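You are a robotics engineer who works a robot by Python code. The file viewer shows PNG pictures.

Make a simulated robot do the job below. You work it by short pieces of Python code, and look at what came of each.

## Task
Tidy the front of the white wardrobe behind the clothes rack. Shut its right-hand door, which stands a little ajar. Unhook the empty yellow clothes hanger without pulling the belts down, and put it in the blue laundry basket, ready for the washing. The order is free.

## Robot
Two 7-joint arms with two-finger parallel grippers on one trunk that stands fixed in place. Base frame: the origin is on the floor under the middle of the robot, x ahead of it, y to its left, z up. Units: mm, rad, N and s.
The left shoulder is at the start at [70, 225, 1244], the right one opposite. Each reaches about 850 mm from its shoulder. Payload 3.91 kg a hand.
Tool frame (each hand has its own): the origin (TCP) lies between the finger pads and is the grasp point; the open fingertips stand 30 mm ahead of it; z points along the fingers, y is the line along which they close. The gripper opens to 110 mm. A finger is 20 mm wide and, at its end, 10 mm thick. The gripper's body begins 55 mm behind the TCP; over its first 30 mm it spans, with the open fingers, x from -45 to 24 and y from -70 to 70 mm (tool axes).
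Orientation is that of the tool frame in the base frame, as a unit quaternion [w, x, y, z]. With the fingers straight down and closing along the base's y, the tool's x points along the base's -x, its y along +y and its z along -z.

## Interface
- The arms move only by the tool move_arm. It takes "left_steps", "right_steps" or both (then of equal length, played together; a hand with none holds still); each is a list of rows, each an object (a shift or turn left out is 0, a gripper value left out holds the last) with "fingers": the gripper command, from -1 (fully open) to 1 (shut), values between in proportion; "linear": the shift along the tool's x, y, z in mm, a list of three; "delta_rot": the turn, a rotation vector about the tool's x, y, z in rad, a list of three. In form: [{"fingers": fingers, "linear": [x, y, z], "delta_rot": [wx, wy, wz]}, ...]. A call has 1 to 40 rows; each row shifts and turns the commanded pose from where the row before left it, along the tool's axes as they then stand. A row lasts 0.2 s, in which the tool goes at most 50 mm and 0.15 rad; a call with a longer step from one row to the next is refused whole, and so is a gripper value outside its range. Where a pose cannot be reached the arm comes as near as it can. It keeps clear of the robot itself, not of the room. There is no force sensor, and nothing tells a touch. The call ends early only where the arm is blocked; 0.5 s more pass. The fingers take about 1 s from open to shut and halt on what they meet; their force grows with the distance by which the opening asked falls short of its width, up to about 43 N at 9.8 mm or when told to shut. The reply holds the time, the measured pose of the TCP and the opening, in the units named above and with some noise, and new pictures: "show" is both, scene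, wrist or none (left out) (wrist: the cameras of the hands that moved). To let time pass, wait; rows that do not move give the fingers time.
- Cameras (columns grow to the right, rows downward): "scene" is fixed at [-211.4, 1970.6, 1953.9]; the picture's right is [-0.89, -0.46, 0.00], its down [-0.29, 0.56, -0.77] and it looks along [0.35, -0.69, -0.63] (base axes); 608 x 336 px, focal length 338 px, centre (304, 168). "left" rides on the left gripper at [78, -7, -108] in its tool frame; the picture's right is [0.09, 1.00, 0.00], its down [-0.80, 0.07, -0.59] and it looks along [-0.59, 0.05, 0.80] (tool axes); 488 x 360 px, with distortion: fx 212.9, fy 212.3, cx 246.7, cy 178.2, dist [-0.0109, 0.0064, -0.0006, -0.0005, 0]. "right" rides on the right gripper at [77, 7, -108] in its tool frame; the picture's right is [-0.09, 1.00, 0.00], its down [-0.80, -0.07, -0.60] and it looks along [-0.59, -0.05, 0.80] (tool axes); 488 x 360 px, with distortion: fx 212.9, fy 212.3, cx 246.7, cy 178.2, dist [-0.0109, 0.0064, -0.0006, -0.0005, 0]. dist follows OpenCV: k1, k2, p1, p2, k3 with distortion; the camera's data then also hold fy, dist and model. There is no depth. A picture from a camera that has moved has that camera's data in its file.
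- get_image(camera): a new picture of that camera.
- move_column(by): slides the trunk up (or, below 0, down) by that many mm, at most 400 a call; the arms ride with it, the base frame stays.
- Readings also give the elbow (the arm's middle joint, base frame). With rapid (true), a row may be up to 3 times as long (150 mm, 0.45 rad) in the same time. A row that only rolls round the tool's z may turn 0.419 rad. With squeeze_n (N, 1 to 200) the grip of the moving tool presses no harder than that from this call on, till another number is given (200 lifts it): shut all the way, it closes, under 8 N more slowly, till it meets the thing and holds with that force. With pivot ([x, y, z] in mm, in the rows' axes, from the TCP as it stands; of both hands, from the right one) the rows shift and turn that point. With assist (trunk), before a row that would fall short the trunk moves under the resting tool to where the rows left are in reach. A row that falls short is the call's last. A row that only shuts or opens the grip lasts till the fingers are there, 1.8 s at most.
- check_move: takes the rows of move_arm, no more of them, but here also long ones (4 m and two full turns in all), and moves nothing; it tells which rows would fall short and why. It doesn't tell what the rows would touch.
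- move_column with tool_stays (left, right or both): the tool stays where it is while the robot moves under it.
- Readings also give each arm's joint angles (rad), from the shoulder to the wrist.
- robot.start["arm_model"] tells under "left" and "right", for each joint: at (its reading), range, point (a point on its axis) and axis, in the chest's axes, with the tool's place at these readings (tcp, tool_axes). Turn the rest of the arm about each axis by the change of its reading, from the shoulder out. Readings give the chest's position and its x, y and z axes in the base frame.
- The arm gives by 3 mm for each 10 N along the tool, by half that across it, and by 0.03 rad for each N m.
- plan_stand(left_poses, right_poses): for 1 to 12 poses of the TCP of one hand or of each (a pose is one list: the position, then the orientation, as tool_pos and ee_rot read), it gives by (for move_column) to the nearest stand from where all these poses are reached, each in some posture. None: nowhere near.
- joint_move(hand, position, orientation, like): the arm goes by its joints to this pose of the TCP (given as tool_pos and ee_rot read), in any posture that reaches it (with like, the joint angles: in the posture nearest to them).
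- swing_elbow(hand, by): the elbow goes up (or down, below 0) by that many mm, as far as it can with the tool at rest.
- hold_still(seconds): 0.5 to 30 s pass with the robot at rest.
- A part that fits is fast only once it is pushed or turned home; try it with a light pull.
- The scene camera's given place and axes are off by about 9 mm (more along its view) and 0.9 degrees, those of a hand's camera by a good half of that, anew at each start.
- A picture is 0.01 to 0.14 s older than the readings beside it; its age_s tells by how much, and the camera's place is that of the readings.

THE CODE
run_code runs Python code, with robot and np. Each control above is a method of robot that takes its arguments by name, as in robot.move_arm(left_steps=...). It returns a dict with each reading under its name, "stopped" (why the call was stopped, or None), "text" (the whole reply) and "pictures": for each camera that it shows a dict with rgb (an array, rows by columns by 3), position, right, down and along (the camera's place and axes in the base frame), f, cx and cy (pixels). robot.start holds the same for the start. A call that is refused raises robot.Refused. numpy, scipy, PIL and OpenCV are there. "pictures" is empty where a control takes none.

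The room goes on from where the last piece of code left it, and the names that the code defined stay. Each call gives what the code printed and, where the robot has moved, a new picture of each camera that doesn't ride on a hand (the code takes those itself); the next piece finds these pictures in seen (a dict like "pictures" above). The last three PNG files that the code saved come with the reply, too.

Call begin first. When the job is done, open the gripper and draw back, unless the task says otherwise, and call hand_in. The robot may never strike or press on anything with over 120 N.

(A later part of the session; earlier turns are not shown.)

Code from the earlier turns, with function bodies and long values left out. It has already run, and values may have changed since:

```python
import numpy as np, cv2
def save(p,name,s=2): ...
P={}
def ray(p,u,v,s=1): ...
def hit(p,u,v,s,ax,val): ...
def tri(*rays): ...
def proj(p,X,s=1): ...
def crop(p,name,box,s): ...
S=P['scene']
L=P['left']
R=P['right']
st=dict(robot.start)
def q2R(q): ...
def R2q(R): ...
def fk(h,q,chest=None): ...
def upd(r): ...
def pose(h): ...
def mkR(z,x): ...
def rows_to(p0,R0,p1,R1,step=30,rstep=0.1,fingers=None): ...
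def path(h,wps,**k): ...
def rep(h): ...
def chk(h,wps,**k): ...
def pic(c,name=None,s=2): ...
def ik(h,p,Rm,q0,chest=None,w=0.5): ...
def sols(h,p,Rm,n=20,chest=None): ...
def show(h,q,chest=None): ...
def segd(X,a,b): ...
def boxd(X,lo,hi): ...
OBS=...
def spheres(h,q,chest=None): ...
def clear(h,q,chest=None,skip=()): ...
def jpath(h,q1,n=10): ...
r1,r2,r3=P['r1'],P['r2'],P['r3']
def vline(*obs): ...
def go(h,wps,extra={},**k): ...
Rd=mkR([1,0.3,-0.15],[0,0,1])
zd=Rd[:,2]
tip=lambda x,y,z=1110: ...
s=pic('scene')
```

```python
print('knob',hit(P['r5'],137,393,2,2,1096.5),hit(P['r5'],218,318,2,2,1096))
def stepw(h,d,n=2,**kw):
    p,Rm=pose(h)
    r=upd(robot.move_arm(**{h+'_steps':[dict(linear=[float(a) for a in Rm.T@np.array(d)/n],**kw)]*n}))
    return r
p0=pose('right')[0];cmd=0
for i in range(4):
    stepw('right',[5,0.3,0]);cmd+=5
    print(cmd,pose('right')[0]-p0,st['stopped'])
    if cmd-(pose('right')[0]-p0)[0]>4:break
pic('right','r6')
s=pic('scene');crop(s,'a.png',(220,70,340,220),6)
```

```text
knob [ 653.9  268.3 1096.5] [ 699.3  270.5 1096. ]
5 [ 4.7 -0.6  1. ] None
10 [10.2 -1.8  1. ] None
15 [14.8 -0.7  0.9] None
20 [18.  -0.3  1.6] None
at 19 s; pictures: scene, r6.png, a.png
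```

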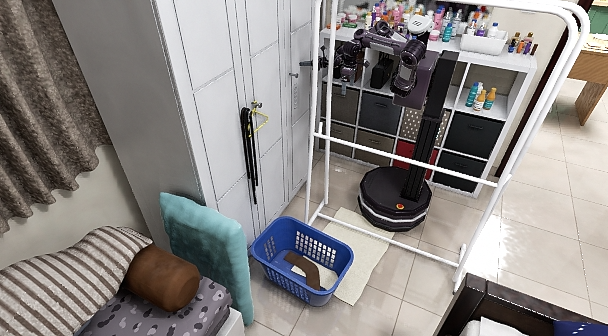

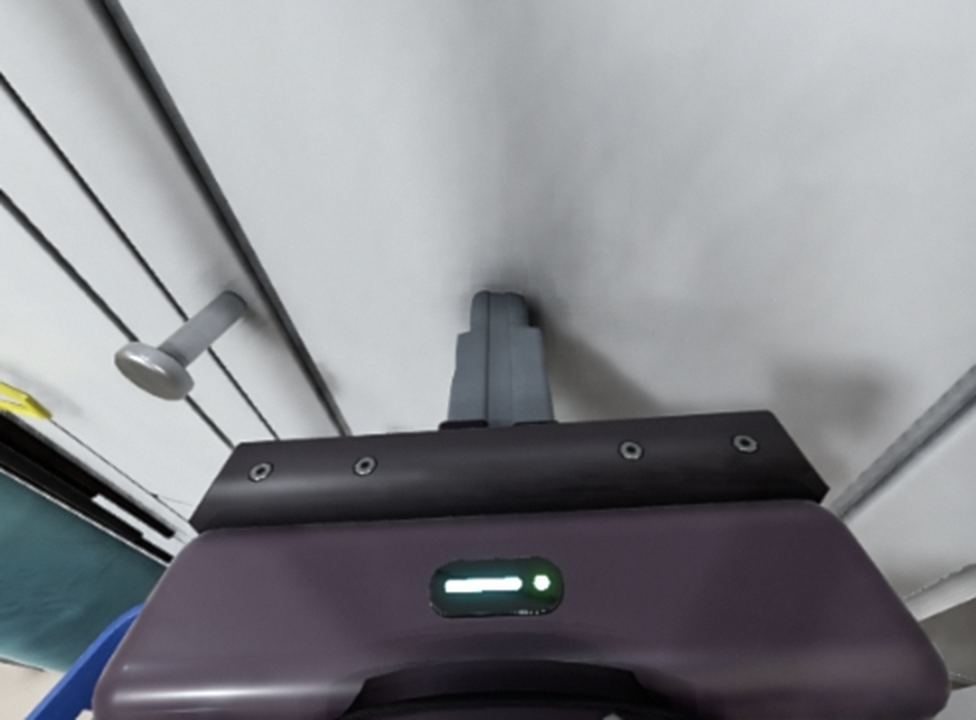

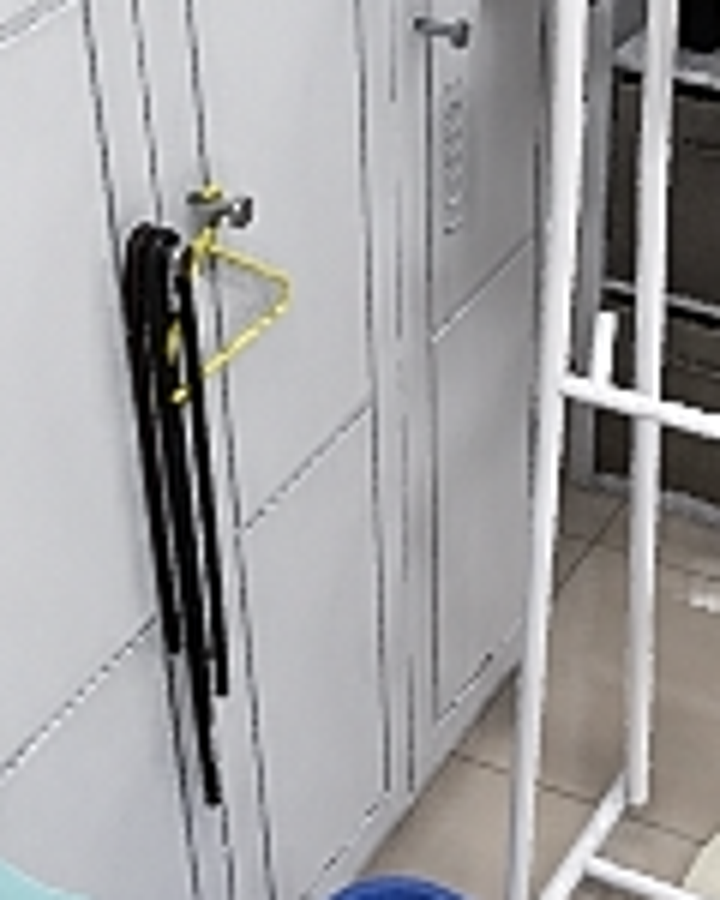

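```python
print('knob',hit(P['r6'],152,372,2,2,1096.5),hit(P['r6'],232,303,2,2,1096))
stepw('right',[3,0,0]);print(23,pose('right')[0]-p0,st['stopped'])
a=pic('right','r7')
go('right',[([610,105,1118],Rd)],step=15)
pic('right','r8')
go('right',[([560,70,1130],mkR([1,0.6,-0.1],[0,0,1]))],step=20)
pic('right','r9')
```

```text
knob [ 683.   272.5 1096.5] [ 729.5  272.4 1096. ]
23 [18.1 -0.2  1.5] None
right tcp [ 615.   104.  1117.7] z [0.95, 0.29, -0.14] x [0.14, 0.04, 0.99] w 0.0 q [2.211, 0.075, -2.065, 1.717, -0.702, -0.826, -0.284] elbow [316.1, -228.1, 1318.2] chest [4.1, 1.4, 1144.4] stopped None
   clear [(58, 'upA', 'body'), (105, 'ward', 'fing'), (163, 'shelf', 'upper')]
right tcp [ 558.8   71.1 1130.5] z [0.86, 0.51, -0.08] x [0.07, 0.04, 1.0] w 0.0 q [2.402, 0.307, -2.288, 2.056, -0.14, -0.826, -0.606] elbow [276.5, -299.5, 1350.4] chest [4.1, 1.7, 1143.5] stopped None
   clear [(82, 'upA', 'fing'), (99, 'shelf', 'upper'), (150, 'ward', 'fing')]
at 22 s; pictures: scene, r7.png, r8.png, r9.png
```

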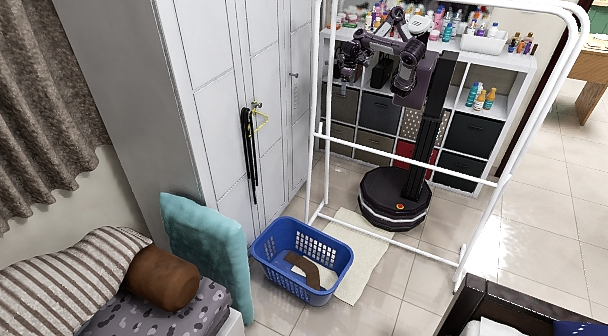

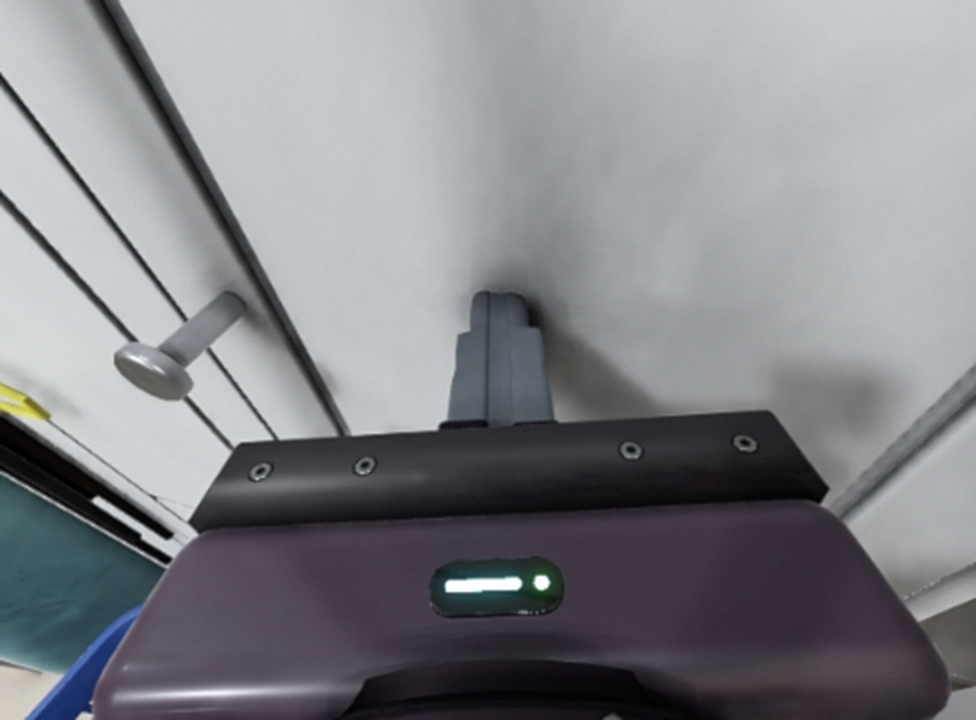

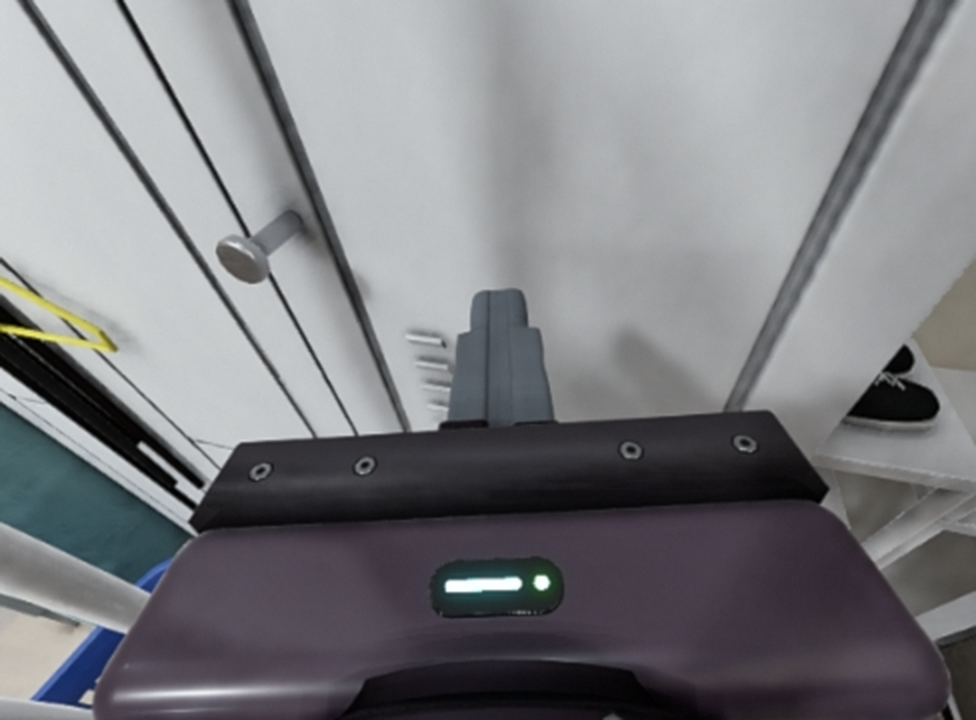

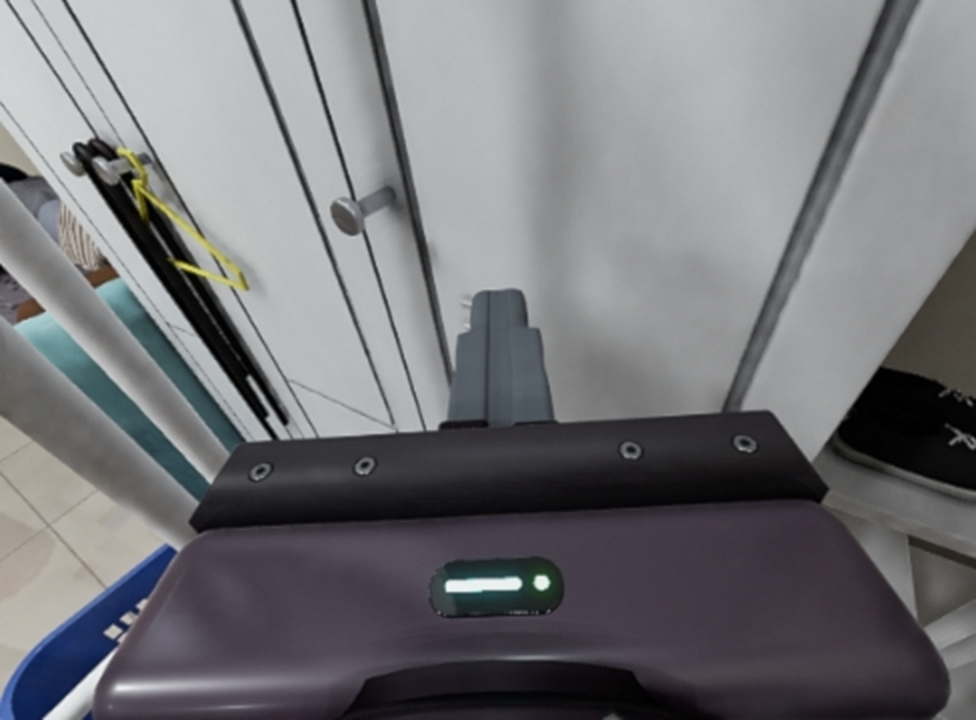

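```python
r8,r9=P['r8'],P['r9']
print('knob',tri(ray(r8,240,260,2),ray(r9,345,216,2),ray(P['r7'],152,372,2)))
print('hanger rt',tri(ray(r8,115,349,2),ray(r9,246,288,2),ray(r1,121,257,2),ray(r2,170,301,2),ray(r3,163,274,2)))
def vl(*obs):
    A=[];b=[]
    for p,u,v,s in obs:
        o,d=ray(p,u,v,s);n=np.array([-d[1],d[0]]);n/=np.linalg.norm(n);A.append(n);b.append(n@o[:2])
    x=np.linalg.lstsq(np.array(A),np.array(b),rcond=None)[0];return x,np.array(A)@x-b
print('upA',vl((r9,40,385,2),(r9,150,480,2),(L,385,300,2),(R,900,360,2),(r8,60,565,2)))
print('upB',vl((r9,40,250,2),(r9,200,450,2),(L,488,350,2),(L,495,280,2)))
OBS['ward']=lambda X:boxd(X,[730,-80,0],[1300,1200,2200])
for x in ([0,0,1],[0,0,-1],[0,1,0],[0,-1,0]):
    print(x)
    for q in sols('left',[520,640,1050],mkR([1,0.3,0],x),10): show('left',q);print('      ',clear('left',q))
```

```text
knob (array([ 685. ,  282.2, 1091.6]), array([0.9, 1.5, 1.1]))
hanger rt (array([715.9, 572.8, 938.2]), array([2.2, 0.9, 0.7, 0.7, 1.6]))
upA (array([492.9, 264.7]), array([-11.5, -10.9,   9.4, -15.4,  38.4]))
upB (array([528.9, 376.3]), array([ 4.1, -4. ,  3.9, -4. ]))
[0, 0, 1]
[2.94, 1.02, 2.31, 1.67, 0.87, -0.42, -1.07] elb [ 113.  488. 1283.] w5 [ 265.  591. 1065.] w6 [ 338.  585. 1050.] marg 0.03
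       [(137, 'upB', 'body'), (162, 'ward', 'fing'), (242, 'cross', 'body')]
[-0.53, 2.34, -0.84, 1.64, 1.06, -0.61, -0.85] elb [ 183.  451. 1307.] w5 [ 270.  599. 1079.] w6 [ 338.  585. 1050.] marg 0.23
       [(137, 'upB', 'body'), (162, 'ward', 'fing'), (237, 'topB', 'upper')]
[1.17, 0.09, 1.73, 1.59, -1.27, -1.13, 2.76] elb [ 343.  270. 1024.] w5 [315. 552. 987.] w6 [ 338.  585. 1050.] marg 0.2
       [(87, 'upA', 'upper'), (102, 'upB', 'fore'), (137, 'mid', 'fore')]
[1.84, 1.91, -2.06, 1.73, 0.23, -0.12, -1.7] elb [  -8.  513. 1113.] w5 [ 264.  573. 1049.] w6 [ 338.  585. 1050.] marg 0.51
       [(137, 'upB', 'body'), (162, 'ward', 'fing'), (238, 'mid', 'fore')]
[0.22, 0.43, 0.99, 1.68, -0.83, -0.38, -2.69] elb [138. 364. 886.] w5 [ 268.  577. 1025.] w6 [ 338.  585. 1050.] marg 0.31
       [(17, 'mid', 'upper'), (137, 'upB', 'body'), (162, 'ward', 'fing')]
[-0.33, 2.2, -0.82, 1.66, 0.94, -0.48, -0.99] elb [ 137.  476. 1295.] w5 [ 266.  594. 1069.] w6 [ 338.  585. 1050.] marg 0.37
       [(137, 'upB', 'body'), (162, 'ward', 'fing'), (242, 'cross', 'body')]
[1.72, 0.06, 1.83, 1.71, 0.57, -1.42, 0.71] elb [ 367.  262. 1183.] w5 [ 341.  536. 1106.] w6 [ 338.  585. 1050.] marg 0.46
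       [(62, 'upA', 'upper'), (78, 'upB', 'fore'), (162, 'ward', 'fing')]
[0.95, 0.11, 1.54, 1.6, -1.24, -0.94, 2.98] elb [311. 279. 971.] w5 [299. 564. 990.] w6 [ 338.  585. 1050.] marg 0.02
       [(110, 'mid', 'fore'), (120, 'upA', 'upper'), (127, 'upB', 'fore')]
[-0.59, 0.98, 0.79, 1.74, -0.14, -0.11, -2.03] elb [  -4.  482. 1007.] w5 [ 265.  571. 1047.] w6 [ 338.  585. 1050.] marg 0.56
       [(137, 'upB', 'body'), (152, 'mid', 'upper'), (162, 'ward', 'fing')]
[0, 0, -1]
[-0.55, 0.96, 0.78, 1.74, -0.17, -0.11, 1.08] elb [ -1. 478. 998.] w5 [ 265.  571. 1046.] w6 [ 338.  585. 1050.] marg 0.6
       [(137, 'upB', 'body'), (143, 'mid', 'upper'), (162, 'ward', 'fing')]
[0.84, 0.14, 1.46, 1.61, -1.21, -0.86, -0.07] elb [293. 285. 950.] w5 [292. 567. 993.] w6 [ 338.  585. 1050.] marg 0.26
       [(95, 'mid', 'fore'), (137, 'upB', 'body'), (139, 'upA', 'upper')]
[-0.11, 0.65, 0.84, 1.71, -0.55, -0.21, 0.73] elb [ 59. 419. 914.] w5 [ 265.  575. 1038.] w6 [ 338.  585. 1050.] marg 0.8
       [(45, 'mid', 'upper'), (137, 'upB', 'body'), (162, 'ward', 'fing')]
[1.13, 1.86, -1.57, 1.72, 0.43, -0.17, 1.63] elb [  11.  518. 1172.] w5 [ 264.  576. 1051.] w6 [ 338.  585. 1050.] marg 0.71
       [(137, 'upB', 'body'), (162, 'ward', 'fing'), (225, 'cross', 'cam')]
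[0.61, 0.21, 1.27, 1.63, -1.1, -0.67, 0.12] elb [241. 307. 910.] w5 [ 280.  574. 1004.] w6 [ 338.  585. 1050.] marg 0.37
       [(63, 'mid', 'fore'), (137, 'upB', 'body'), (162, 'ward', 'fing')]
[0.15, 0.47, 0.95, 1.69, -0.78, -0.34, 0.51] elb [121. 375. 888.] w5 [ 267.  577. 1028.] w6 [ 338.  585. 1050.] marg 0.69
       [(17, 'mid', 'upper'), (137, 'upB', 'body'), (162, 'ward', 'fing')]
[1.79, 0.16, 1.83, 1.65, 1.0, -1.37, -2.89] elb [ 358.  291. 1203.] w5 [ 329.  563. 1121.] w6 [ 338.  585. 1050.] marg 0.11
       [(80, 'upA', 'upper'), (86, 'upB', 'fore'), (162, 'ward', 'fing')]
[2.95, 1.02, 2.31, 1.67, 0.87, -0.42, 2.07] elb [ 112.  488. 1283.] w5 [ 265.  591. 1064.] w6 [ 338.  585. 1050.] marg 0.02
       [(137, 'upB', 'body'), (162, 'ward', 'fing'), (225, 'cross', 'cam')]
[0.0, 0.57, 0.88, 1.7, -0.65, -0.26, 0.64] elb [ 84. 401. 900.] w5 [ 265.  576. 1034.] w6 [ 338.  585. 1050.] marg 0.81
       [(27, 'mid', 'upper'), (137, 'upB', 'body'), (162, 'ward', 'fing')]
[1.65, 0.0, 1.92, 1.74, -0.21, -1.44, -1.72] elb [ 370.  245. 1160.] w5 [ 350.  512. 1061.] w6 [ 338.  585. 1050.] marg 0.41
       [(55, 'upA', 'upper'), (75, 'upB', 'fore'), (162, 'ward', 'fing')]
[0, 1, 0]
[0.0, 0.57, 0.88, 1.7, -0.65, -0.26, -0.94] elb [ 84. 401. 900.] w5 [ 265.  576. 1034.] w6 [ 338.  585. 1050.] marg 0.81
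       [(27, 'mid', 'upper'), (170, 'upB', 'hand'), (179, 'ward', 'fing')]
[-0.92, 1.13, 0.88, 1.74, 0.07, -0.1, -0.27] elb [ -12.  503. 1065.] w5 [ 264.  571. 1048.] w6 [ 338.  585. 1050.] marg 0.23
       [(170, 'upB', 'hand'), (179, 'ward', 'fing'), (212, 'mid', 'upper')]
[-0.04, 0.6, 0.86, 1.71, -0.62, -0.25, -0.9] elb [ 75. 407. 904.] w5 [ 265.  575. 1036.] w6 [ 338.  585. 1050.] marg 0.81
       [(32, 'mid', 'upper'), (170, 'upB', 'hand'), (179, 'ward', 'fing')]
[-0.19, 0.72, 0.81, 1.72, -0.47, -0.18, -0.77] elb [ 43. 433. 928.] w5 [ 265.  574. 1041.] w6 [ 338.  585. 1050.] marg 0.79
       [(61, 'mid', 'upper'), (170, 'upB', 'hand'), (179, 'ward', 'fing')]
[0.63, 0.21, 1.28, 1.63, -1.11, -0.68, -1.47] elb [245. 305. 912.] w5 [ 281.  574. 1003.] w6 [ 338.  585. 1050.] marg 0.36
       [(65, 'mid', 'fore'), (170, 'upB', 'hand'), (179, 'ward', 'fing')]
[-0.1, 2.08, -0.85, 1.68, 0.83, -0.38, 0.45] elb [  98.  494. 1274.] w5 [ 264.  589. 1062.] w6 [ 338.  585. 1050.] marg 0.49
       [(170, 'upB', 'hand'), (179, 'ward', 'fing'), (236, 'cross', 'body')]
[-0.32, 2.2, -0.82, 1.66, 0.94, -0.48, 0.58] elb [ 136.  477. 1295.] w5 [ 266.  594. 1069.] w6 [ 338.  585. 1050.] marg 0.37
       [(170, 'upB', 'hand'), (179, 'ward', 'fing'), (236, 'cross', 'body')]
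[0, -1, 0]
[0.7, 1.88, -1.28, 1.71, 0.54, -0.21, -2.98] elb [  28.  517. 1203.] w5 [ 263.  579. 1053.] w6 [ 338.  585. 1050.] marg 0.02
       [(109, 'upB', 'cam'), (179, 'ward', 'fing'), (239, 'cross', 'cam')]
[0.7, 1.88, -1.28, 1.71, 0.54, -0.21, -2.98] elb [  28.  517. 1203.] w5 [ 263.  579. 1053.] w6 [ 338.  585. 1050.] marg 0.02
       [(109, 'upB', 'cam'), (179, 'ward', 'fing'), (239, 'cross', 'cam')]
[2.29, 2.04, -2.29, 1.74, 0.03, -0.1, 2.83] elb [ -12.  499. 1053.] w5 [ 265.  571. 1048.] w6 [ 338.  585. 1050.] marg 0.17
       [(109, 'upB', 'cam'), (179, 'ward', 'fing'), (202, 'mid', 'upper')]
[0.7, 1.88, -1.28, 1.71, 0.54, -0.21, -2.98] elb [  28.  517. 1203.] w5 [ 263.  579. 1053.] w6 [ 338.  585. 1050.] marg 0.02
       [(109, 'upB', 'cam'), (179, 'ward', 'fing'), (239, 'cross', 'cam')]
[-0.29, 0.79, 0.79, 1.73, -0.39, -0.15, 2.46] elb [ 27. 447. 946.] w5 [ 265.  573. 1043.] w6 [ 338.  585. 1050.] marg 0.54
       [(83, 'mid', 'upper'), (109, 'upB', 'cam'), (179, 'ward', 'fing')]
[1.94, 1.93, -2.12, 1.74, 0.2, -0.11, 2.98] elb [ -10.  511. 1102.] w5 [ 264.  572. 1049.] w6 [ 338.  585. 1050.] marg 0.02
       [(109, 'upB', 'cam'), (179, 'ward', 'fing'), (237, 'mid', 'fore')]
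[-0.41, 0.87, 0.78, 1.73, -0.28, -0.13, 2.55] elb [ 11. 463. 970.] w5 [ 265.  572. 1045.] w6 [ 338.  585. 1050.] marg 0.45
       [(109, 'upB', 'cam'), (111, 'mid', 'upper'), (179, 'ward', 'fing')]
[0.09, 0.51, 0.92, 1.69, -0.73, -0.31, 2.13] elb [105. 386. 892.] w5 [ 266.  576. 1031.] w6 [ 338.  585. 1050.] marg 0.74
       [(19, 'mid', 'upper'), (109, 'upB', 'cam'), (179, 'ward', 'fing')]
[0.7, 1.88, -1.28, 1.71, 0.54, -0.21, -2.98] elb [  28.  517. 1203.] w5 [ 263.  579. 1053.] w6 [ 338.  585. 1050.] marg 0.02
       [(109, 'upB', 'cam'), (179, 'ward', 'fing'), (239, 'cross', 'cam')]
at 22 s; pictures: none, as the robot has not moved
```

```python
go('right',[([520,30,1130],mkR([1,0.5,-0.1],[0,0,1]))],step=20)
pv=np.array([500,660,1090.]);Rv=mkR([1,0.2,-0.05],[0,0,1])
q,e=ik('left',pv,Rv,[0.0,2.1,-0.8,1.7,0.8,-0.4,-1.1]);show('left',q);print(e)
jpath('left',q)
```

```text
right tcp [ 522.1   30.5 1129.5] z [0.89, 0.45, -0.09] x [0.08, 0.04, 1.0] w 0.0 q [2.388, 0.476, -2.187, 2.241, -0.347, -0.929, -0.569] elbow [263.7, -344.1, 1338.7] chest [4.0, 1.2, 1143.9] stopped None
   clear [(50, 'shelf', 'upper'), (113, 'upA', 'fing'), (155, 'ward', 'fing')]
[0.0, 2.18, -0.98, 1.63, 0.84, -0.17, -0.99] elb [  82.  479. 1303.] w5 [ 240.  619. 1110.] w6 [ 314.  623. 1099.] marg 0.38
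0.0006284077147223817
0.0 [ 328.  361. 1155.] [-0.0, -0.0, -1.0] [  27.  392. 1390.] [(116, 'upB', 'wrist'), (135, 'upA', 'body'), (149, 'topB', 'upper')]
0.1 [ 372.  387. 1135.] [0.11, -0.02, -0.99] [  35.  403. 1383.] [(71, 'upB', 'body'), (135, 'upA', 'body'), (156, 'topB', 'upper')]
0.2 [ 415.  413. 1117.] [0.25, -0.04, -0.97] [  43.  413. 1377.] [(37, 'upB', 'body'), (146, 'upA', 'body'), (163, 'topB', 'upper')]
0.3 [ 454.  439. 1101.] [0.39, -0.06, -0.92] [  50.  423. 1369.] [(24, 'upB', 'body'), (165, 'upA', 'body'), (172, 'topB', 'upper')]
0.4 [ 488.  467. 1089.] [0.53, -0.06, -0.85] [  56.  432. 1361.] [(29, 'upB', 'body'), (171, 'ward', 'fing'), (181, 'topB', 'upper')]
0.5 [ 515.  498. 1081.] [0.66, -0.05, -0.75] [  62.  441. 1352.] [(44, 'upB', 'body'), (147, 'ward', 'fing'), (191, 'topB', 'upper')]
0.6 [ 533.  530. 1076.] [0.77, -0.03, -0.63] [  67.  450. 1343.] [(62, 'upB', 'body'), (136, 'ward', 'fing'), (202, 'topB', 'upper')]
0.7 [ 540.  564. 1075.] [0.87, 0.02, -0.5] [  72.  458. 1333.] [(84, 'upB', 'body'), (137, 'ward', 'fing'), (213, 'topB', 'upper')]
0.8 [ 538.  598. 1078.] [0.93, 0.07, -0.35] [  76.  466. 1323.] [(109, 'upB', 'body'), (147, 'ward', 'fing'), (224, 'topB', 'upper')]
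0.9 [ 524.  630. 1083.] [0.97, 0.13, -0.2] [  79.  473. 1313.] [(137, 'upB', 'body'), (164, 'ward', 'fing'), (236, 'topB', 'upper')]
1.0 [ 500.  660. 1090.] [0.98, 0.2, -0.05] [  82.  479. 1303.] [(169, 'upB', 'body'), (187, 'ward', 'fing'), (247, 'topB', 'upper')]
at 24 s; pictures: scene
```

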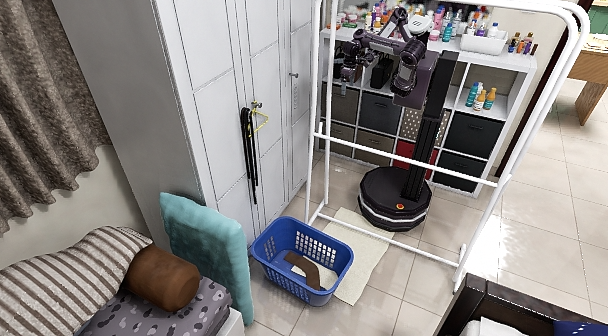

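```python
upd(robot.swing_elbow(hand='right',by=50));rep('right');print(clear('right',st['right_joint angles']))
chk('left',[([300,580,1140],None)])
go('left',[([300,580,1140],None)])
q,e=ik('left',pv,Rv,[0.0,2.1,-0.8,1.7,0.8,-0.4,-1.1]);jpath('left',q)
pic('left','l1')
```

```text
right tcp [ 520.6   30.7 1131.7] z [0.89, 0.45, -0.09] x [0.08, 0.04, 1.0] w 0.0 q [2.613, 0.274, -2.37, 2.243, -0.295, -0.894, -0.305] elbow [228.7, -294.9, 1388.6] chest [2.1, 2.3, 1143.5] stopped None
[(112, 'upA', 'fing'), (119, 'shelf', 'upper'), (157, 'ward', 'fing')]
every row is in reach
left tcp [ 299.5  577.3 1139.4] z [0.0, -0.0, -1.0] x [-1.0, 0.0, -0.0] w 110.0 q [0.159, 2.534, -0.447, 1.56, -1.41, 0.948, 1.33] elbow [49.7, 398.8, 1386.5] chest [2.5, 1.9, 1143.9] stopped None
   clear [(154, 'topB', 'upper'), (158, 'upB', 'fore'), (209, 'topA', 'upper')]
0.0 [ 296.  577. 1142.] [0.0, -0.0, -1.0] [  49.  403. 1385.] [(154, 'topB', 'upper'), (158, 'upB', 'fore'), (209, 'topA', 'upper')]
0.1 [ 321.  611. 1116.] [0.07, 0.09, -0.99] [  53.  412. 1379.] [(161, 'topB', 'upper'), (168, 'upB', 'fore'), (220, 'topA', 'upper')]
0.2 [ 349.  640. 1093.] [0.16, 0.17, -0.97] [  57.  421. 1371.] [(169, 'topB', 'upper'), (179, 'upB', 'fore'), (231, 'topA', 'upper')]
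0.3 [ 381.  661. 1074.] [0.28, 0.22, -0.93] [  61.  430. 1364.] [(177, 'topB', 'upper'), (190, 'upB', 'fore'), (242, 'topA', 'upper')]
0.4 [ 412.  675. 1060.] [0.42, 0.25, -0.87] [  65.  438. 1356.] [(186, 'topB', 'upper'), (202, 'upB', 'fore'), (246, 'ward', 'fing')]
0.5 [ 443.  682. 1051.] [0.56, 0.27, -0.79] [  68.  446. 1348.] [(196, 'topB', 'upper'), (204, 'upB', 'body'), (216, 'ward', 'fing')]
0.6 [ 469.  683. 1048.] [0.69, 0.26, -0.68] [  71.  454. 1339.] [(193, 'upB', 'body'), (195, 'ward', 'fing'), (206, 'topB', 'upper')]
0.7 [ 489.  679. 1051.] [0.8, 0.24, -0.55] [  74.  461. 1331.] [(183, 'ward', 'fing'), (184, 'upB', 'body'), (216, 'topB', 'upper')]
0.8 [ 502.  673. 1060.] [0.89, 0.22, -0.39] [  77.  468. 1321.] [(176, 'upB', 'body'), (177, 'ward', 'fing'), (226, 'topB', 'upper')]
0.9 [ 506.  666. 1073.] [0.95, 0.2, -0.23] [  79.  474. 1312.] [(170, 'upB', 'body'), (179, 'ward', 'fing'), (237, 'topB', 'upper')]
1.0 [ 500.  660. 1090.] [0.98, 0.2, -0.05] [  80.  480. 1303.] [(169, 'upB', 'body'), (187, 'ward', 'fing'), (248, 'topB', 'upper')]
at 27 s; pictures: scene, l1.png
```

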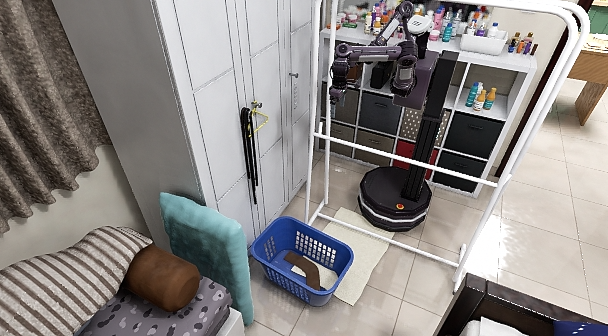

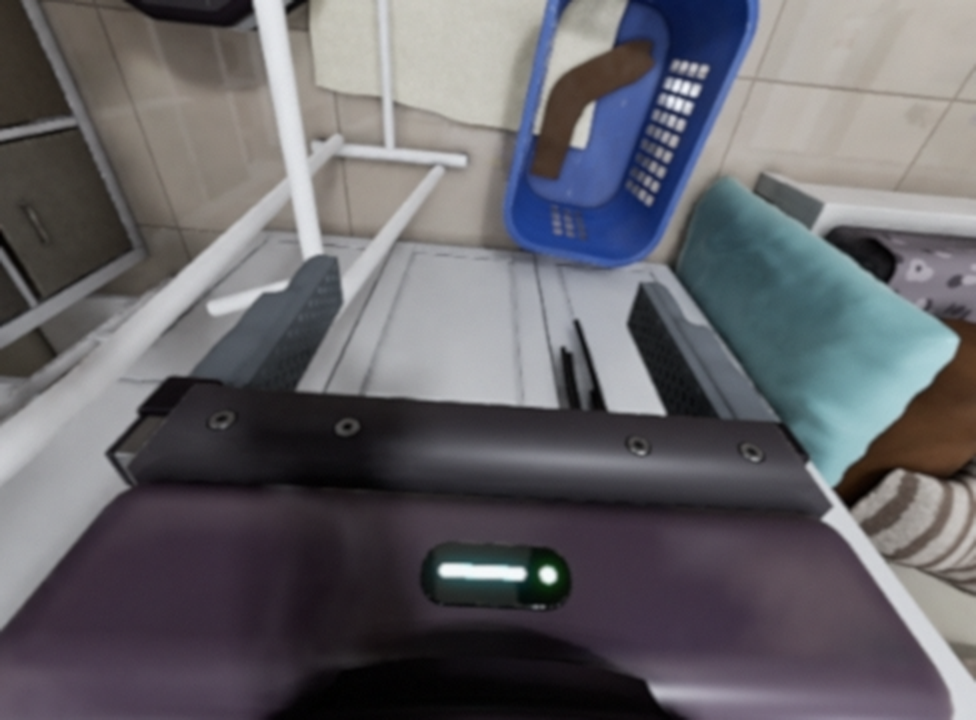

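```python
r=upd(robot.joint_move(hand='left',position=pv.tolist(),orientation=R2q(Rv),like=[float(a) for a in q]));rep('left')
pic('left','l2')
go('left',[([570,700,1060],mkR([1,0.15,0.05],[0,0,1]))]);pic('left','l3')
```

```text
left tcp [ 499.1  659.7 1089.7] z [0.98, 0.2, -0.05] x [0.05, 0.01, 1.0] w 110.0 q [0.059, 2.178, -1.002, 1.653, 0.806, -0.155, -1.016] elbow [71.4, 481.9, 1298.2] chest [3.2, 2.2, 1143.8] stopped None
left tcp [ 573.1  700.5 1060. ] z [0.99, 0.15, 0.05] x [-0.05, -0.01, 1.0] w 110.0 q [-0.145, 1.73, -0.475, 1.23, 0.641, 0.098, -1.222] elbow [94.9, 522.0, 1178.0] chest [3.2, 2.2, 1143.9] stopped None
   clear [(121, 'ward', 'fing'), (198, 'upB', 'body'), (285, 'cross', 'body')]
at 32 s; pictures: scene, l2.png, l3.png
```

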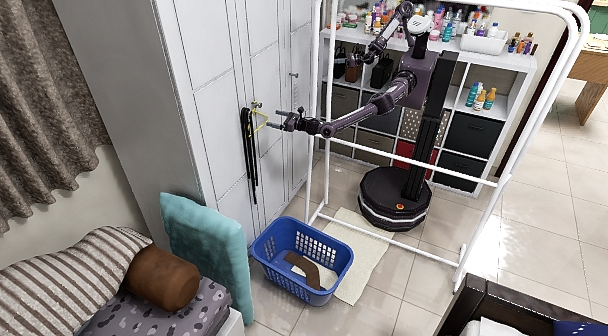

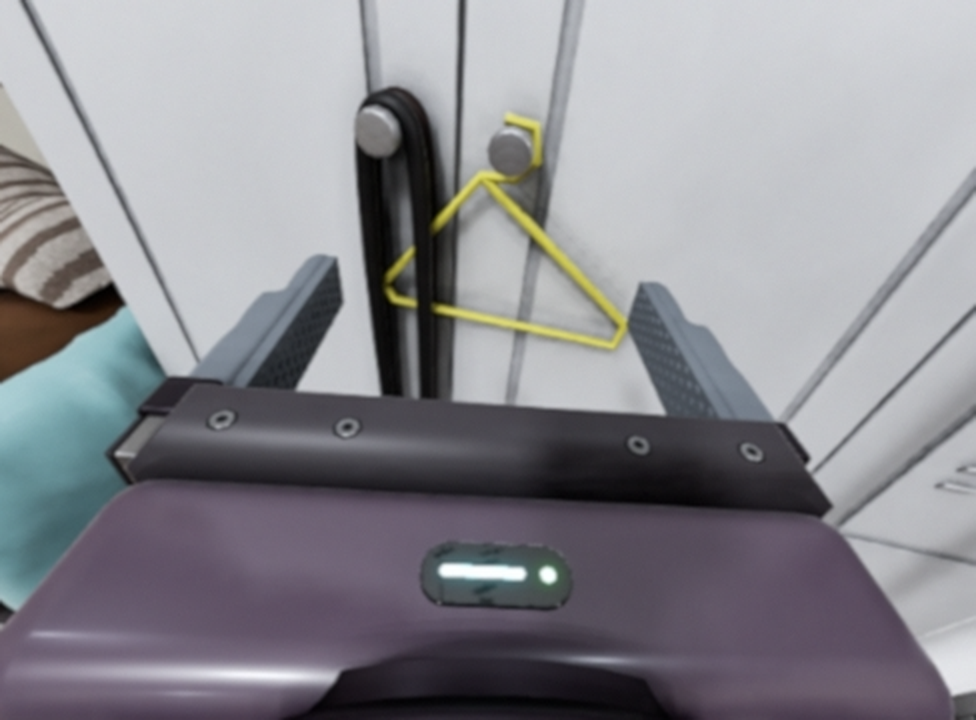

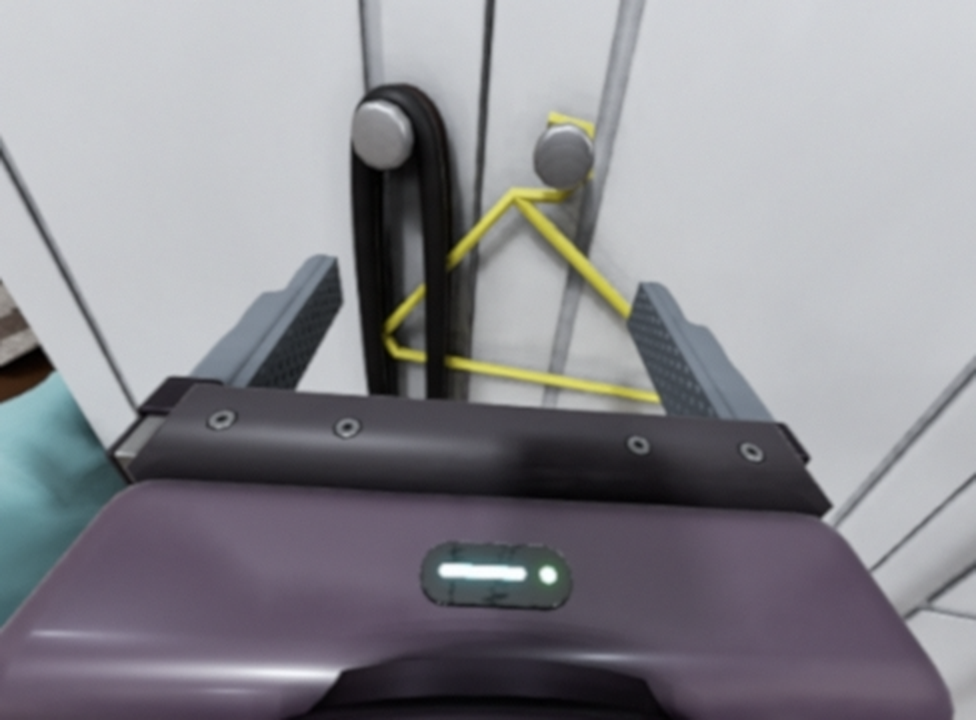

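```python
go('left',[([600,790,1040],mkR([1,-0.15,0.05],[0,0,1]))]);pic('left','l4')
go('left',[([600,640,1000],mkR([1,0.4,0.1],[0,0,1]))]);pic('left','l5')
go('left',[([625,600,1040],mkR([1,0.75,0.05],[0,0,1]))]);pic('left','l6')
```

```text
HALT None
left tcp [ 594.4  772.9 1041.7] z [0.99, -0.09, 0.05] x [-0.05, 0.01, 1.0] w 110.0 q [1.201, 1.093, -1.058, 0.148, -0.117, 1.07, -1.892] elbow [218.5, 481.1, 1095.3] chest [3.3, 2.7, 1143.6] stopped None
   clear [(103, 'ward', 'fing'), (223, 'upB', 'fore'), (235, 'mid', 'upper')]
left tcp [ 599.6  635.6 1000.8] z [0.92, 0.37, 0.09] x [-0.08, -0.03, 1.0] w 110.0 q [0.209, 1.48, -0.672, 1.461, 0.578, -0.295, -1.642] elbow [95.6, 524.1, 1109.8] chest [4.9, 1.7, 1144.5] stopped None
   clear [(81, 'ward', 'fing'), (108, 'upB', 'body'), (174, 'mid', 'fore')]
left tcp [ 625.3  601.7 1041.5] z [0.8, 0.6, 0.04] x [-0.03, -0.03, 1.0] w 110.0 q [0.4, 1.321, -0.599, 1.585, 0.463, -0.721, -1.929] elbow [115.9, 514.0, 1070.7] chest [5.4, 1.5, 1144.5] stopped None
   clear [(32, 'upB', 'wrist'), (44, 'ward', 'fing'), (168, 'mid', 'fore')]
at 37 s; pictures: scene, l4.png, l5.png, l6.png
```

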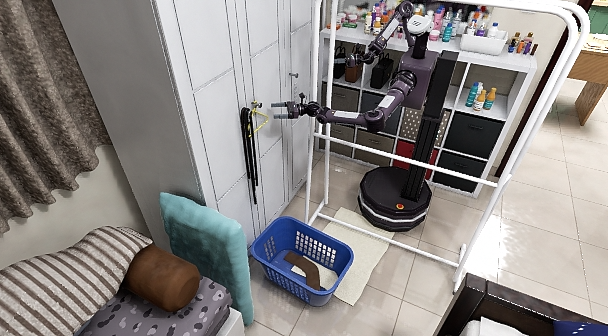

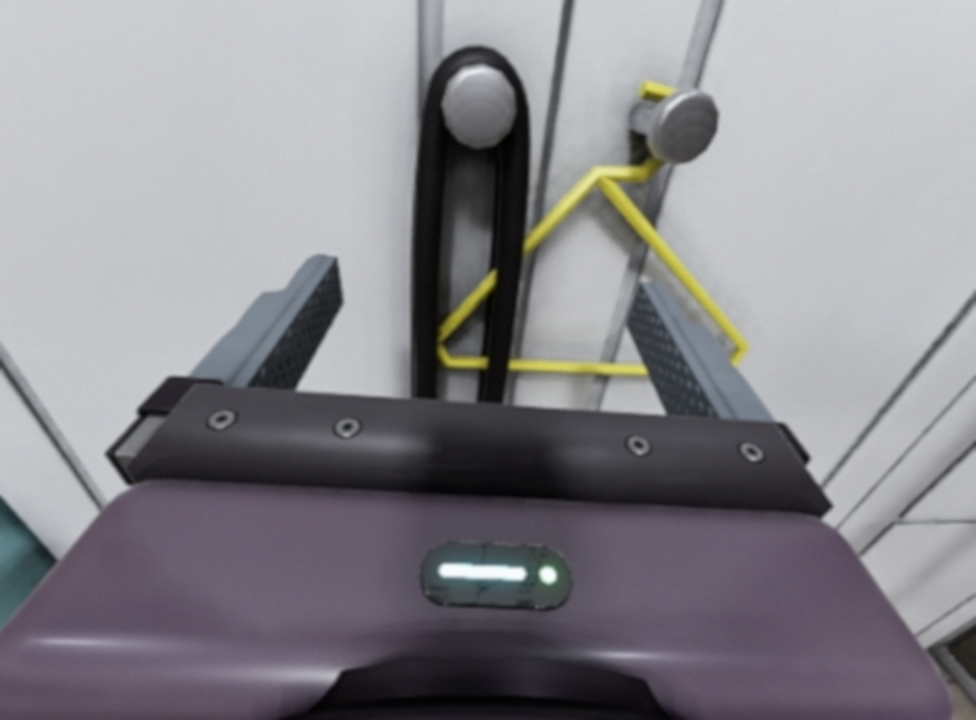

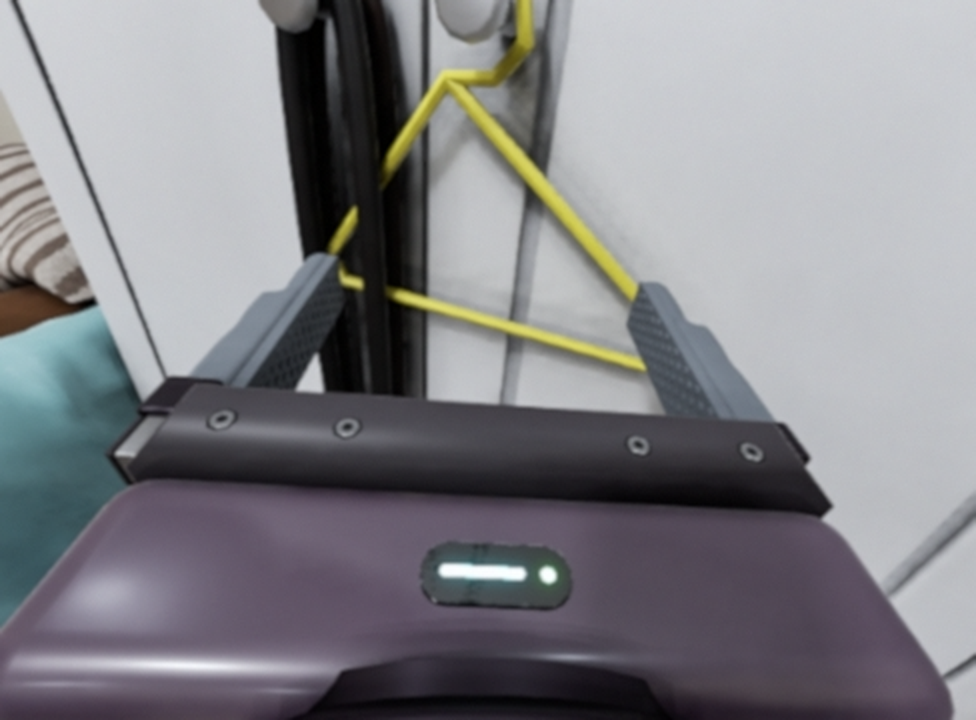

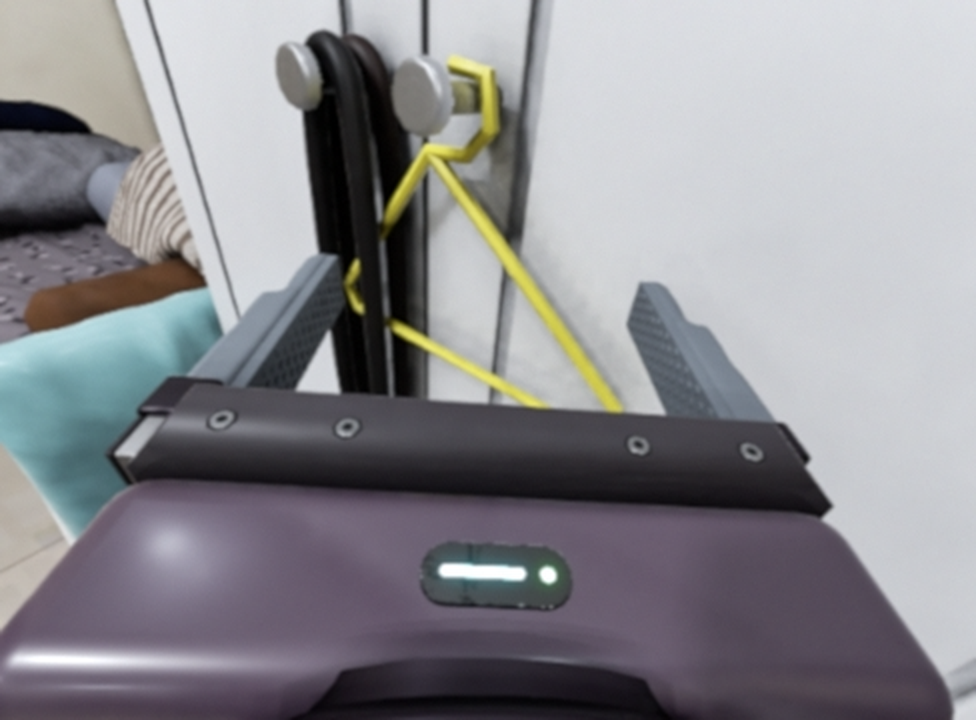

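```python
l2,l3,l4,l5,l6=[P['l%d'%i] for i in range(2,7)]
def T(n,*o):
    x,e=tri(*[ray(p,u,v,2) for p,u,v in o]);print(n,x,e);return x
H={}
H['apex']=T('apex',(l2,483,176),(l3,515,194),(l4,598,173),(l5,447,77),(l6,429,150))
H['h1']=T('hook1',(l4,644,175),(l5,496,78),(l6,467,155))
H['h2']=T('hook2',(l2,538,162),(l5,526,43),(l6,492,130))
H['h3']=T('hook3',(l2,537,125),(l6,487,73))
H['tip']=T('tip',(l2,506,118),(l3,549,118),(l4,643,89),(l6,449,63))
H['L1']=T('L1',(l2,388,284),(l3,388,335),(l4,440,341),(l6,350,282))
H['L2']=T('L2',(l2,394,299),(l3,395,353),(l4,447,362),(l5,345,281),(l6,358,309))
H['R1']=T('R1',(l2,624,326),(l4,743,348))
print('R2',hit(l2,613,345,2,0,714),hit(l2,624,326,2,0,714))
T('knobH',(l2,510,152),(l3,563,156),(l4,686,126),(l6,415,96))
T('knobB',(l2,376,132),(l3,380,135),(l4,479,107),(l6,294,76))
T('knobHbase',(l4,640,116),(l6,493,97))
T('belt top',(l2,392,93),(l3,395,90),(l4,478,53),(l6,322,38))
for p,u,v in ((l2,613,345),(l2,500,323),(l3,550,380),(l4,580,369),(l5,520,329),(l6,480,372)):print(hit(p,u,v,2,0,713))
print('front belt', vl((l2,424,280,2),(l3,436,330,2),(l4,505,310,2),(l5,372,260,2),(l6,370,270,2)))
print('door gap', vl((l2,461,50,2),(l3,488,50,2),(l4,562,50,2),(l5,425,50,2),(l6,425,20,2)))
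print('groove', vl((l2,567,50,2),(l3,622,50,2),(l4,703,30,2),(l5,553,50,2),(l6,538,30,2)))
```

```text
apex [ 709.6  711.5 1078.2] [2.6 0.3 1.  1.  1.1]
hook1 [ 710.3  687.4 1078.9] [0.4 0.3 0.6]
hook2 [ 710.2  673.  1093.3] [1.9 1.3 0.8]
hook3 [ 708.3  676.2 1116. ] [1.7 1.7]
tip [ 709.5  698.5 1116.9] [2.6 0.3 1.7 1.4]
L1 [706.1 788.8 976.7] [1.4 1.4 1.1 1.1]
L2 [709.2 784.9 958.2] [2.5 0.7 0.3 1.3 2.4]
R1 [717.4 578.5 971.6] [0.3 0.3]
R2 [714.  583.  952.6] [714.  579.3 974.2]
knobH [ 677.9  688.7 1104.5] [2.3 0.4 0.9 1.3]
knobB [ 678.6  776.2 1104.4] [2.3 0.6 1.7 1.1]
knobHbase [ 730.3  689.1 1104.1] [0.4 0.4]
belt top [ 698.8  775.1 1122.8] [5.1 0.8 2.8 2.9]
[713.  583.2 953.3]
[713.  685.4 954.1]
[713.  672.  953.2]
[713.  694.6 953. ]
[713.  660.5 952.3]
[713.  670.5 952.3]
front belt (array([697.2, 752.6]), array([ 1.4,  0.4, -1.1, -0.2, -0.8]))
door gap (array([729.8, 735. ]), array([ 1. ,  0.3, -0.7, -0.3, -0.4]))
groove (array([731.3, 667. ]), array([ 1.6, -0. , -0.8, -0.3, -0.7]))
at 37 s; pictures: none, as the robot has not moved
```

```python
wd=H['apex']-np.array([716.5,579,973]);wd/=np.linalg.norm(wd)
G=(H['apex']+np.array([716.5,579,973]))/2+wd*8
Rg=mkR([1,0.04,0],wd);zg=Rg[:,2]
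print(G,wd)
pre=G-zg*75;gr=G-zg*16
wps=[([590,640,1035],mkR([1,0.3,0],[0,0.3,1])),(pre,Rg),(gr,Rg),(gr+[0,-80,6],Rg),(gr+[-120,-60,6],Rg)]
chk('left',wps,step=45,rstep=0.14)
q=np.array(st['left_joint angles'])
for p_,R_ in wps:
    q,e=ik('left',np.array(p_),R_,q);show('left',q);print('    ',round(e,1),clear('left',q))
go('left',wps[:2],step=20,fingers=0.25);pic('left','l7')
```

```text
[ 712.7  651.5 1030.6] [-0.   0.8  0.6]
every row is in reach
[0.33, 1.66, -0.79, 1.51, 0.44, -0.21, -1.18] elb [  81.  525. 1160.] w5 [ 333.  579. 1037.] w6 [ 408.  585. 1035.] marg 0.91
     0.0 [(93, 'ward', 'fing'), (120, 'upB', 'body'), (232, 'cross', 'body')]
[0.5, 1.4, -0.67, 1.17, 0.2, 0.27, -0.75] elb [ 116.  518. 1095.] w5 [ 377.  618. 1032.] w6 [ 448.  641. 1031.] marg 1.13
     0.0 [(59, 'ward', 'fing'), (166, 'upB', 'body'), (239, 'mid', 'upper')]
[0.85, 1.16, -0.79, 0.88, -0.01, 0.35, -0.96] elb [ 181.  494. 1068.] w5 [ 437.  616. 1038.] w6 [ 507.  643. 1031.] marg 0.85
     0.0 [(0, 'ward', 'fing'), (157, 'upB', 'fore'), (213, 'mid', 'upper')]
[0.72, 1.25, -0.78, 1.24, 0.09, 0.09, -0.88] elb [ 153.  505. 1074.] w5 [ 433.  554. 1038.] w6 [ 507.  563. 1037.] marg 1.2
     0.0 [(0, 'ward', 'fing'), (103, 'upB', 'fore'), (212, 'cross', 'fore')]
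[0.6, 1.71, -1.11, 1.58, 0.5, 0.03, -0.56] elb [  65.  524. 1170.] w5 [ 312.  578. 1036.] w6 [ 387.  583. 1037.] marg 0.85
     0.0 [(108, 'upB', 'body'), (120, 'ward', 'fing'), (224, 'cross', 'body')]
left tcp [ 638.1  647.6 1029. ] z [1.0, 0.03, -0.0] x [-0.03, 0.78, 0.62] w 41.2 q [0.365, 1.382, -0.499, 1.196, 0.152, 0.271, -0.794] elbow [111.7, 521.2, 1091.7] chest [5.3, 2.2, 1144.5] stopped None
   clear [(61, 'ward', 'fing'), (162, 'upB', 'body'), (235, 'mid', 'upper')]
at 40 s; pictures: scene, l7.png
```

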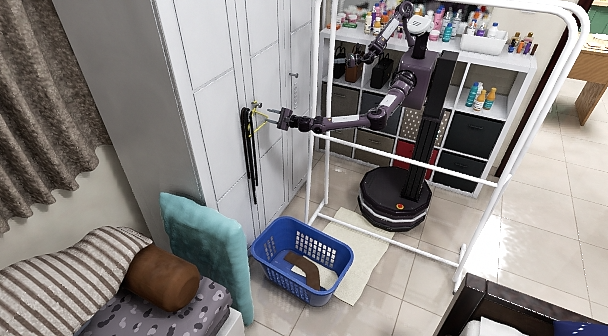

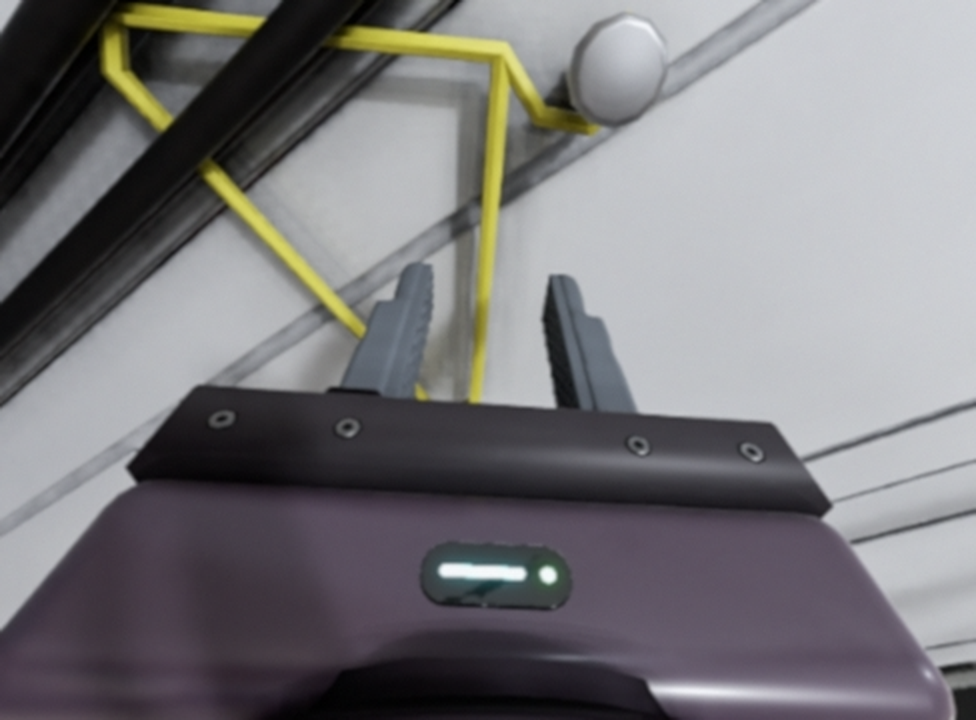

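```python
l7=P['l7']
print(proj(l7,[H['apex'],H['L1'],H['L2'],H['h1'],G],2))
T('apex',(l2,483,176),(l3,515,194),(l4,598,173),(l5,447,77),(l6,429,150),(l7,503,52))
def intool(h,X):
    p,Rm=pose(h);return Rm.T@(np.array(X)-p)
for u,v in((493,150),(485,280),(477,390)): X=hit(l7,u,v,2,0,713);print(X,intool('left',X))
go('left',[(G-zg*32,Rg)],step=8);l8=pic('left','l8')
```

```text
[[511.7  44.8]
 [127.2  11.9]
 [115.8  61.8]
 [547.8 110.4]
 [493.  253.3]]
apex [ 710.2  711.6 1077.5] [3.  0.5 0.5 0.7 1.5 2.9]
[ 713.   687.1 1054.2] [44.6 -3.3 76.2]
[ 713.   642.6 1020.1] [-11.4  -2.3  74.7]
[713.  589.7 978.8] [-78.5  -1.7  73. ]
left tcp [ 679.   650.6 1031.6] z [1.0, 0.04, -0.0] x [-0.03, 0.78, 0.62] w 41.2 q [0.656, 1.211, -0.567, 1.011, -0.044, 0.304, -0.99] elbow [151.9, 501.2, 1062.8] chest [5.1, 2.1, 1144.5] stopped None
   clear [(19, 'ward', 'fing'), (166, 'upB', 'fore'), (210, 'mid', 'upper')]
at 42 s; pictures: scene, l8.png
```

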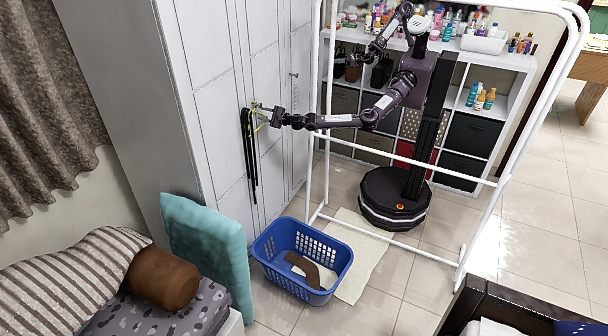

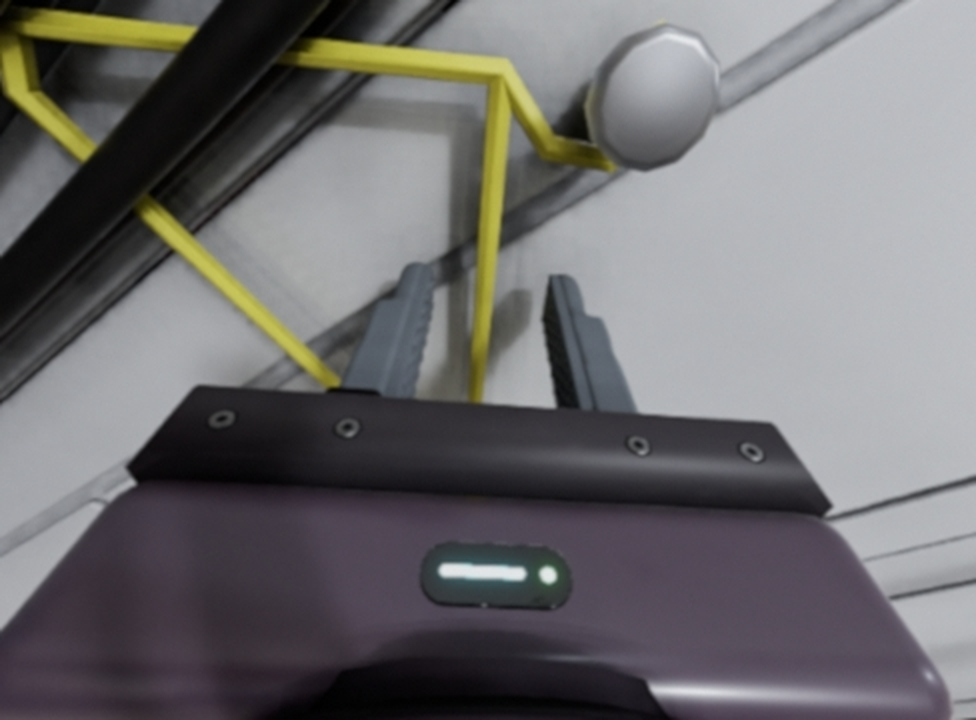

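```python
upd(robot.move_arm(left_steps=[{'linear':[0,-0.3,4.6]}]*4));rep('left')
pic('left','l9')
upd(robot.move_arm(left_steps=[{'fingers':0.75},{'fingers':1.0},{}],squeeze_n=30));rep('left')
pic('left','l10')
```

```text
left tcp [ 696.2  651.6 1030.2] z [1.0, 0.04, -0.0] x [-0.03, 0.78, 0.62] w 41.2 q [0.777, 1.14, -0.613, 0.902, -0.101, 0.328, -1.061] elbow [181.1, 493.0, 1055.4] chest [5.3, 2.4, 1144.3] stopped None
left tcp [ 696.4  651.6 1030.2] z [1.0, 0.04, -0.0] x [-0.03, 0.79, 0.62] w 6.9 q [0.78, 1.138, -0.613, 0.901, -0.105, 0.33, -1.059] elbow [181.1, 493.0, 1055.4] chest [5.3, 2.5, 1144.3] stopped None
at 46 s; pictures: scene, l9.png, l10.png
```

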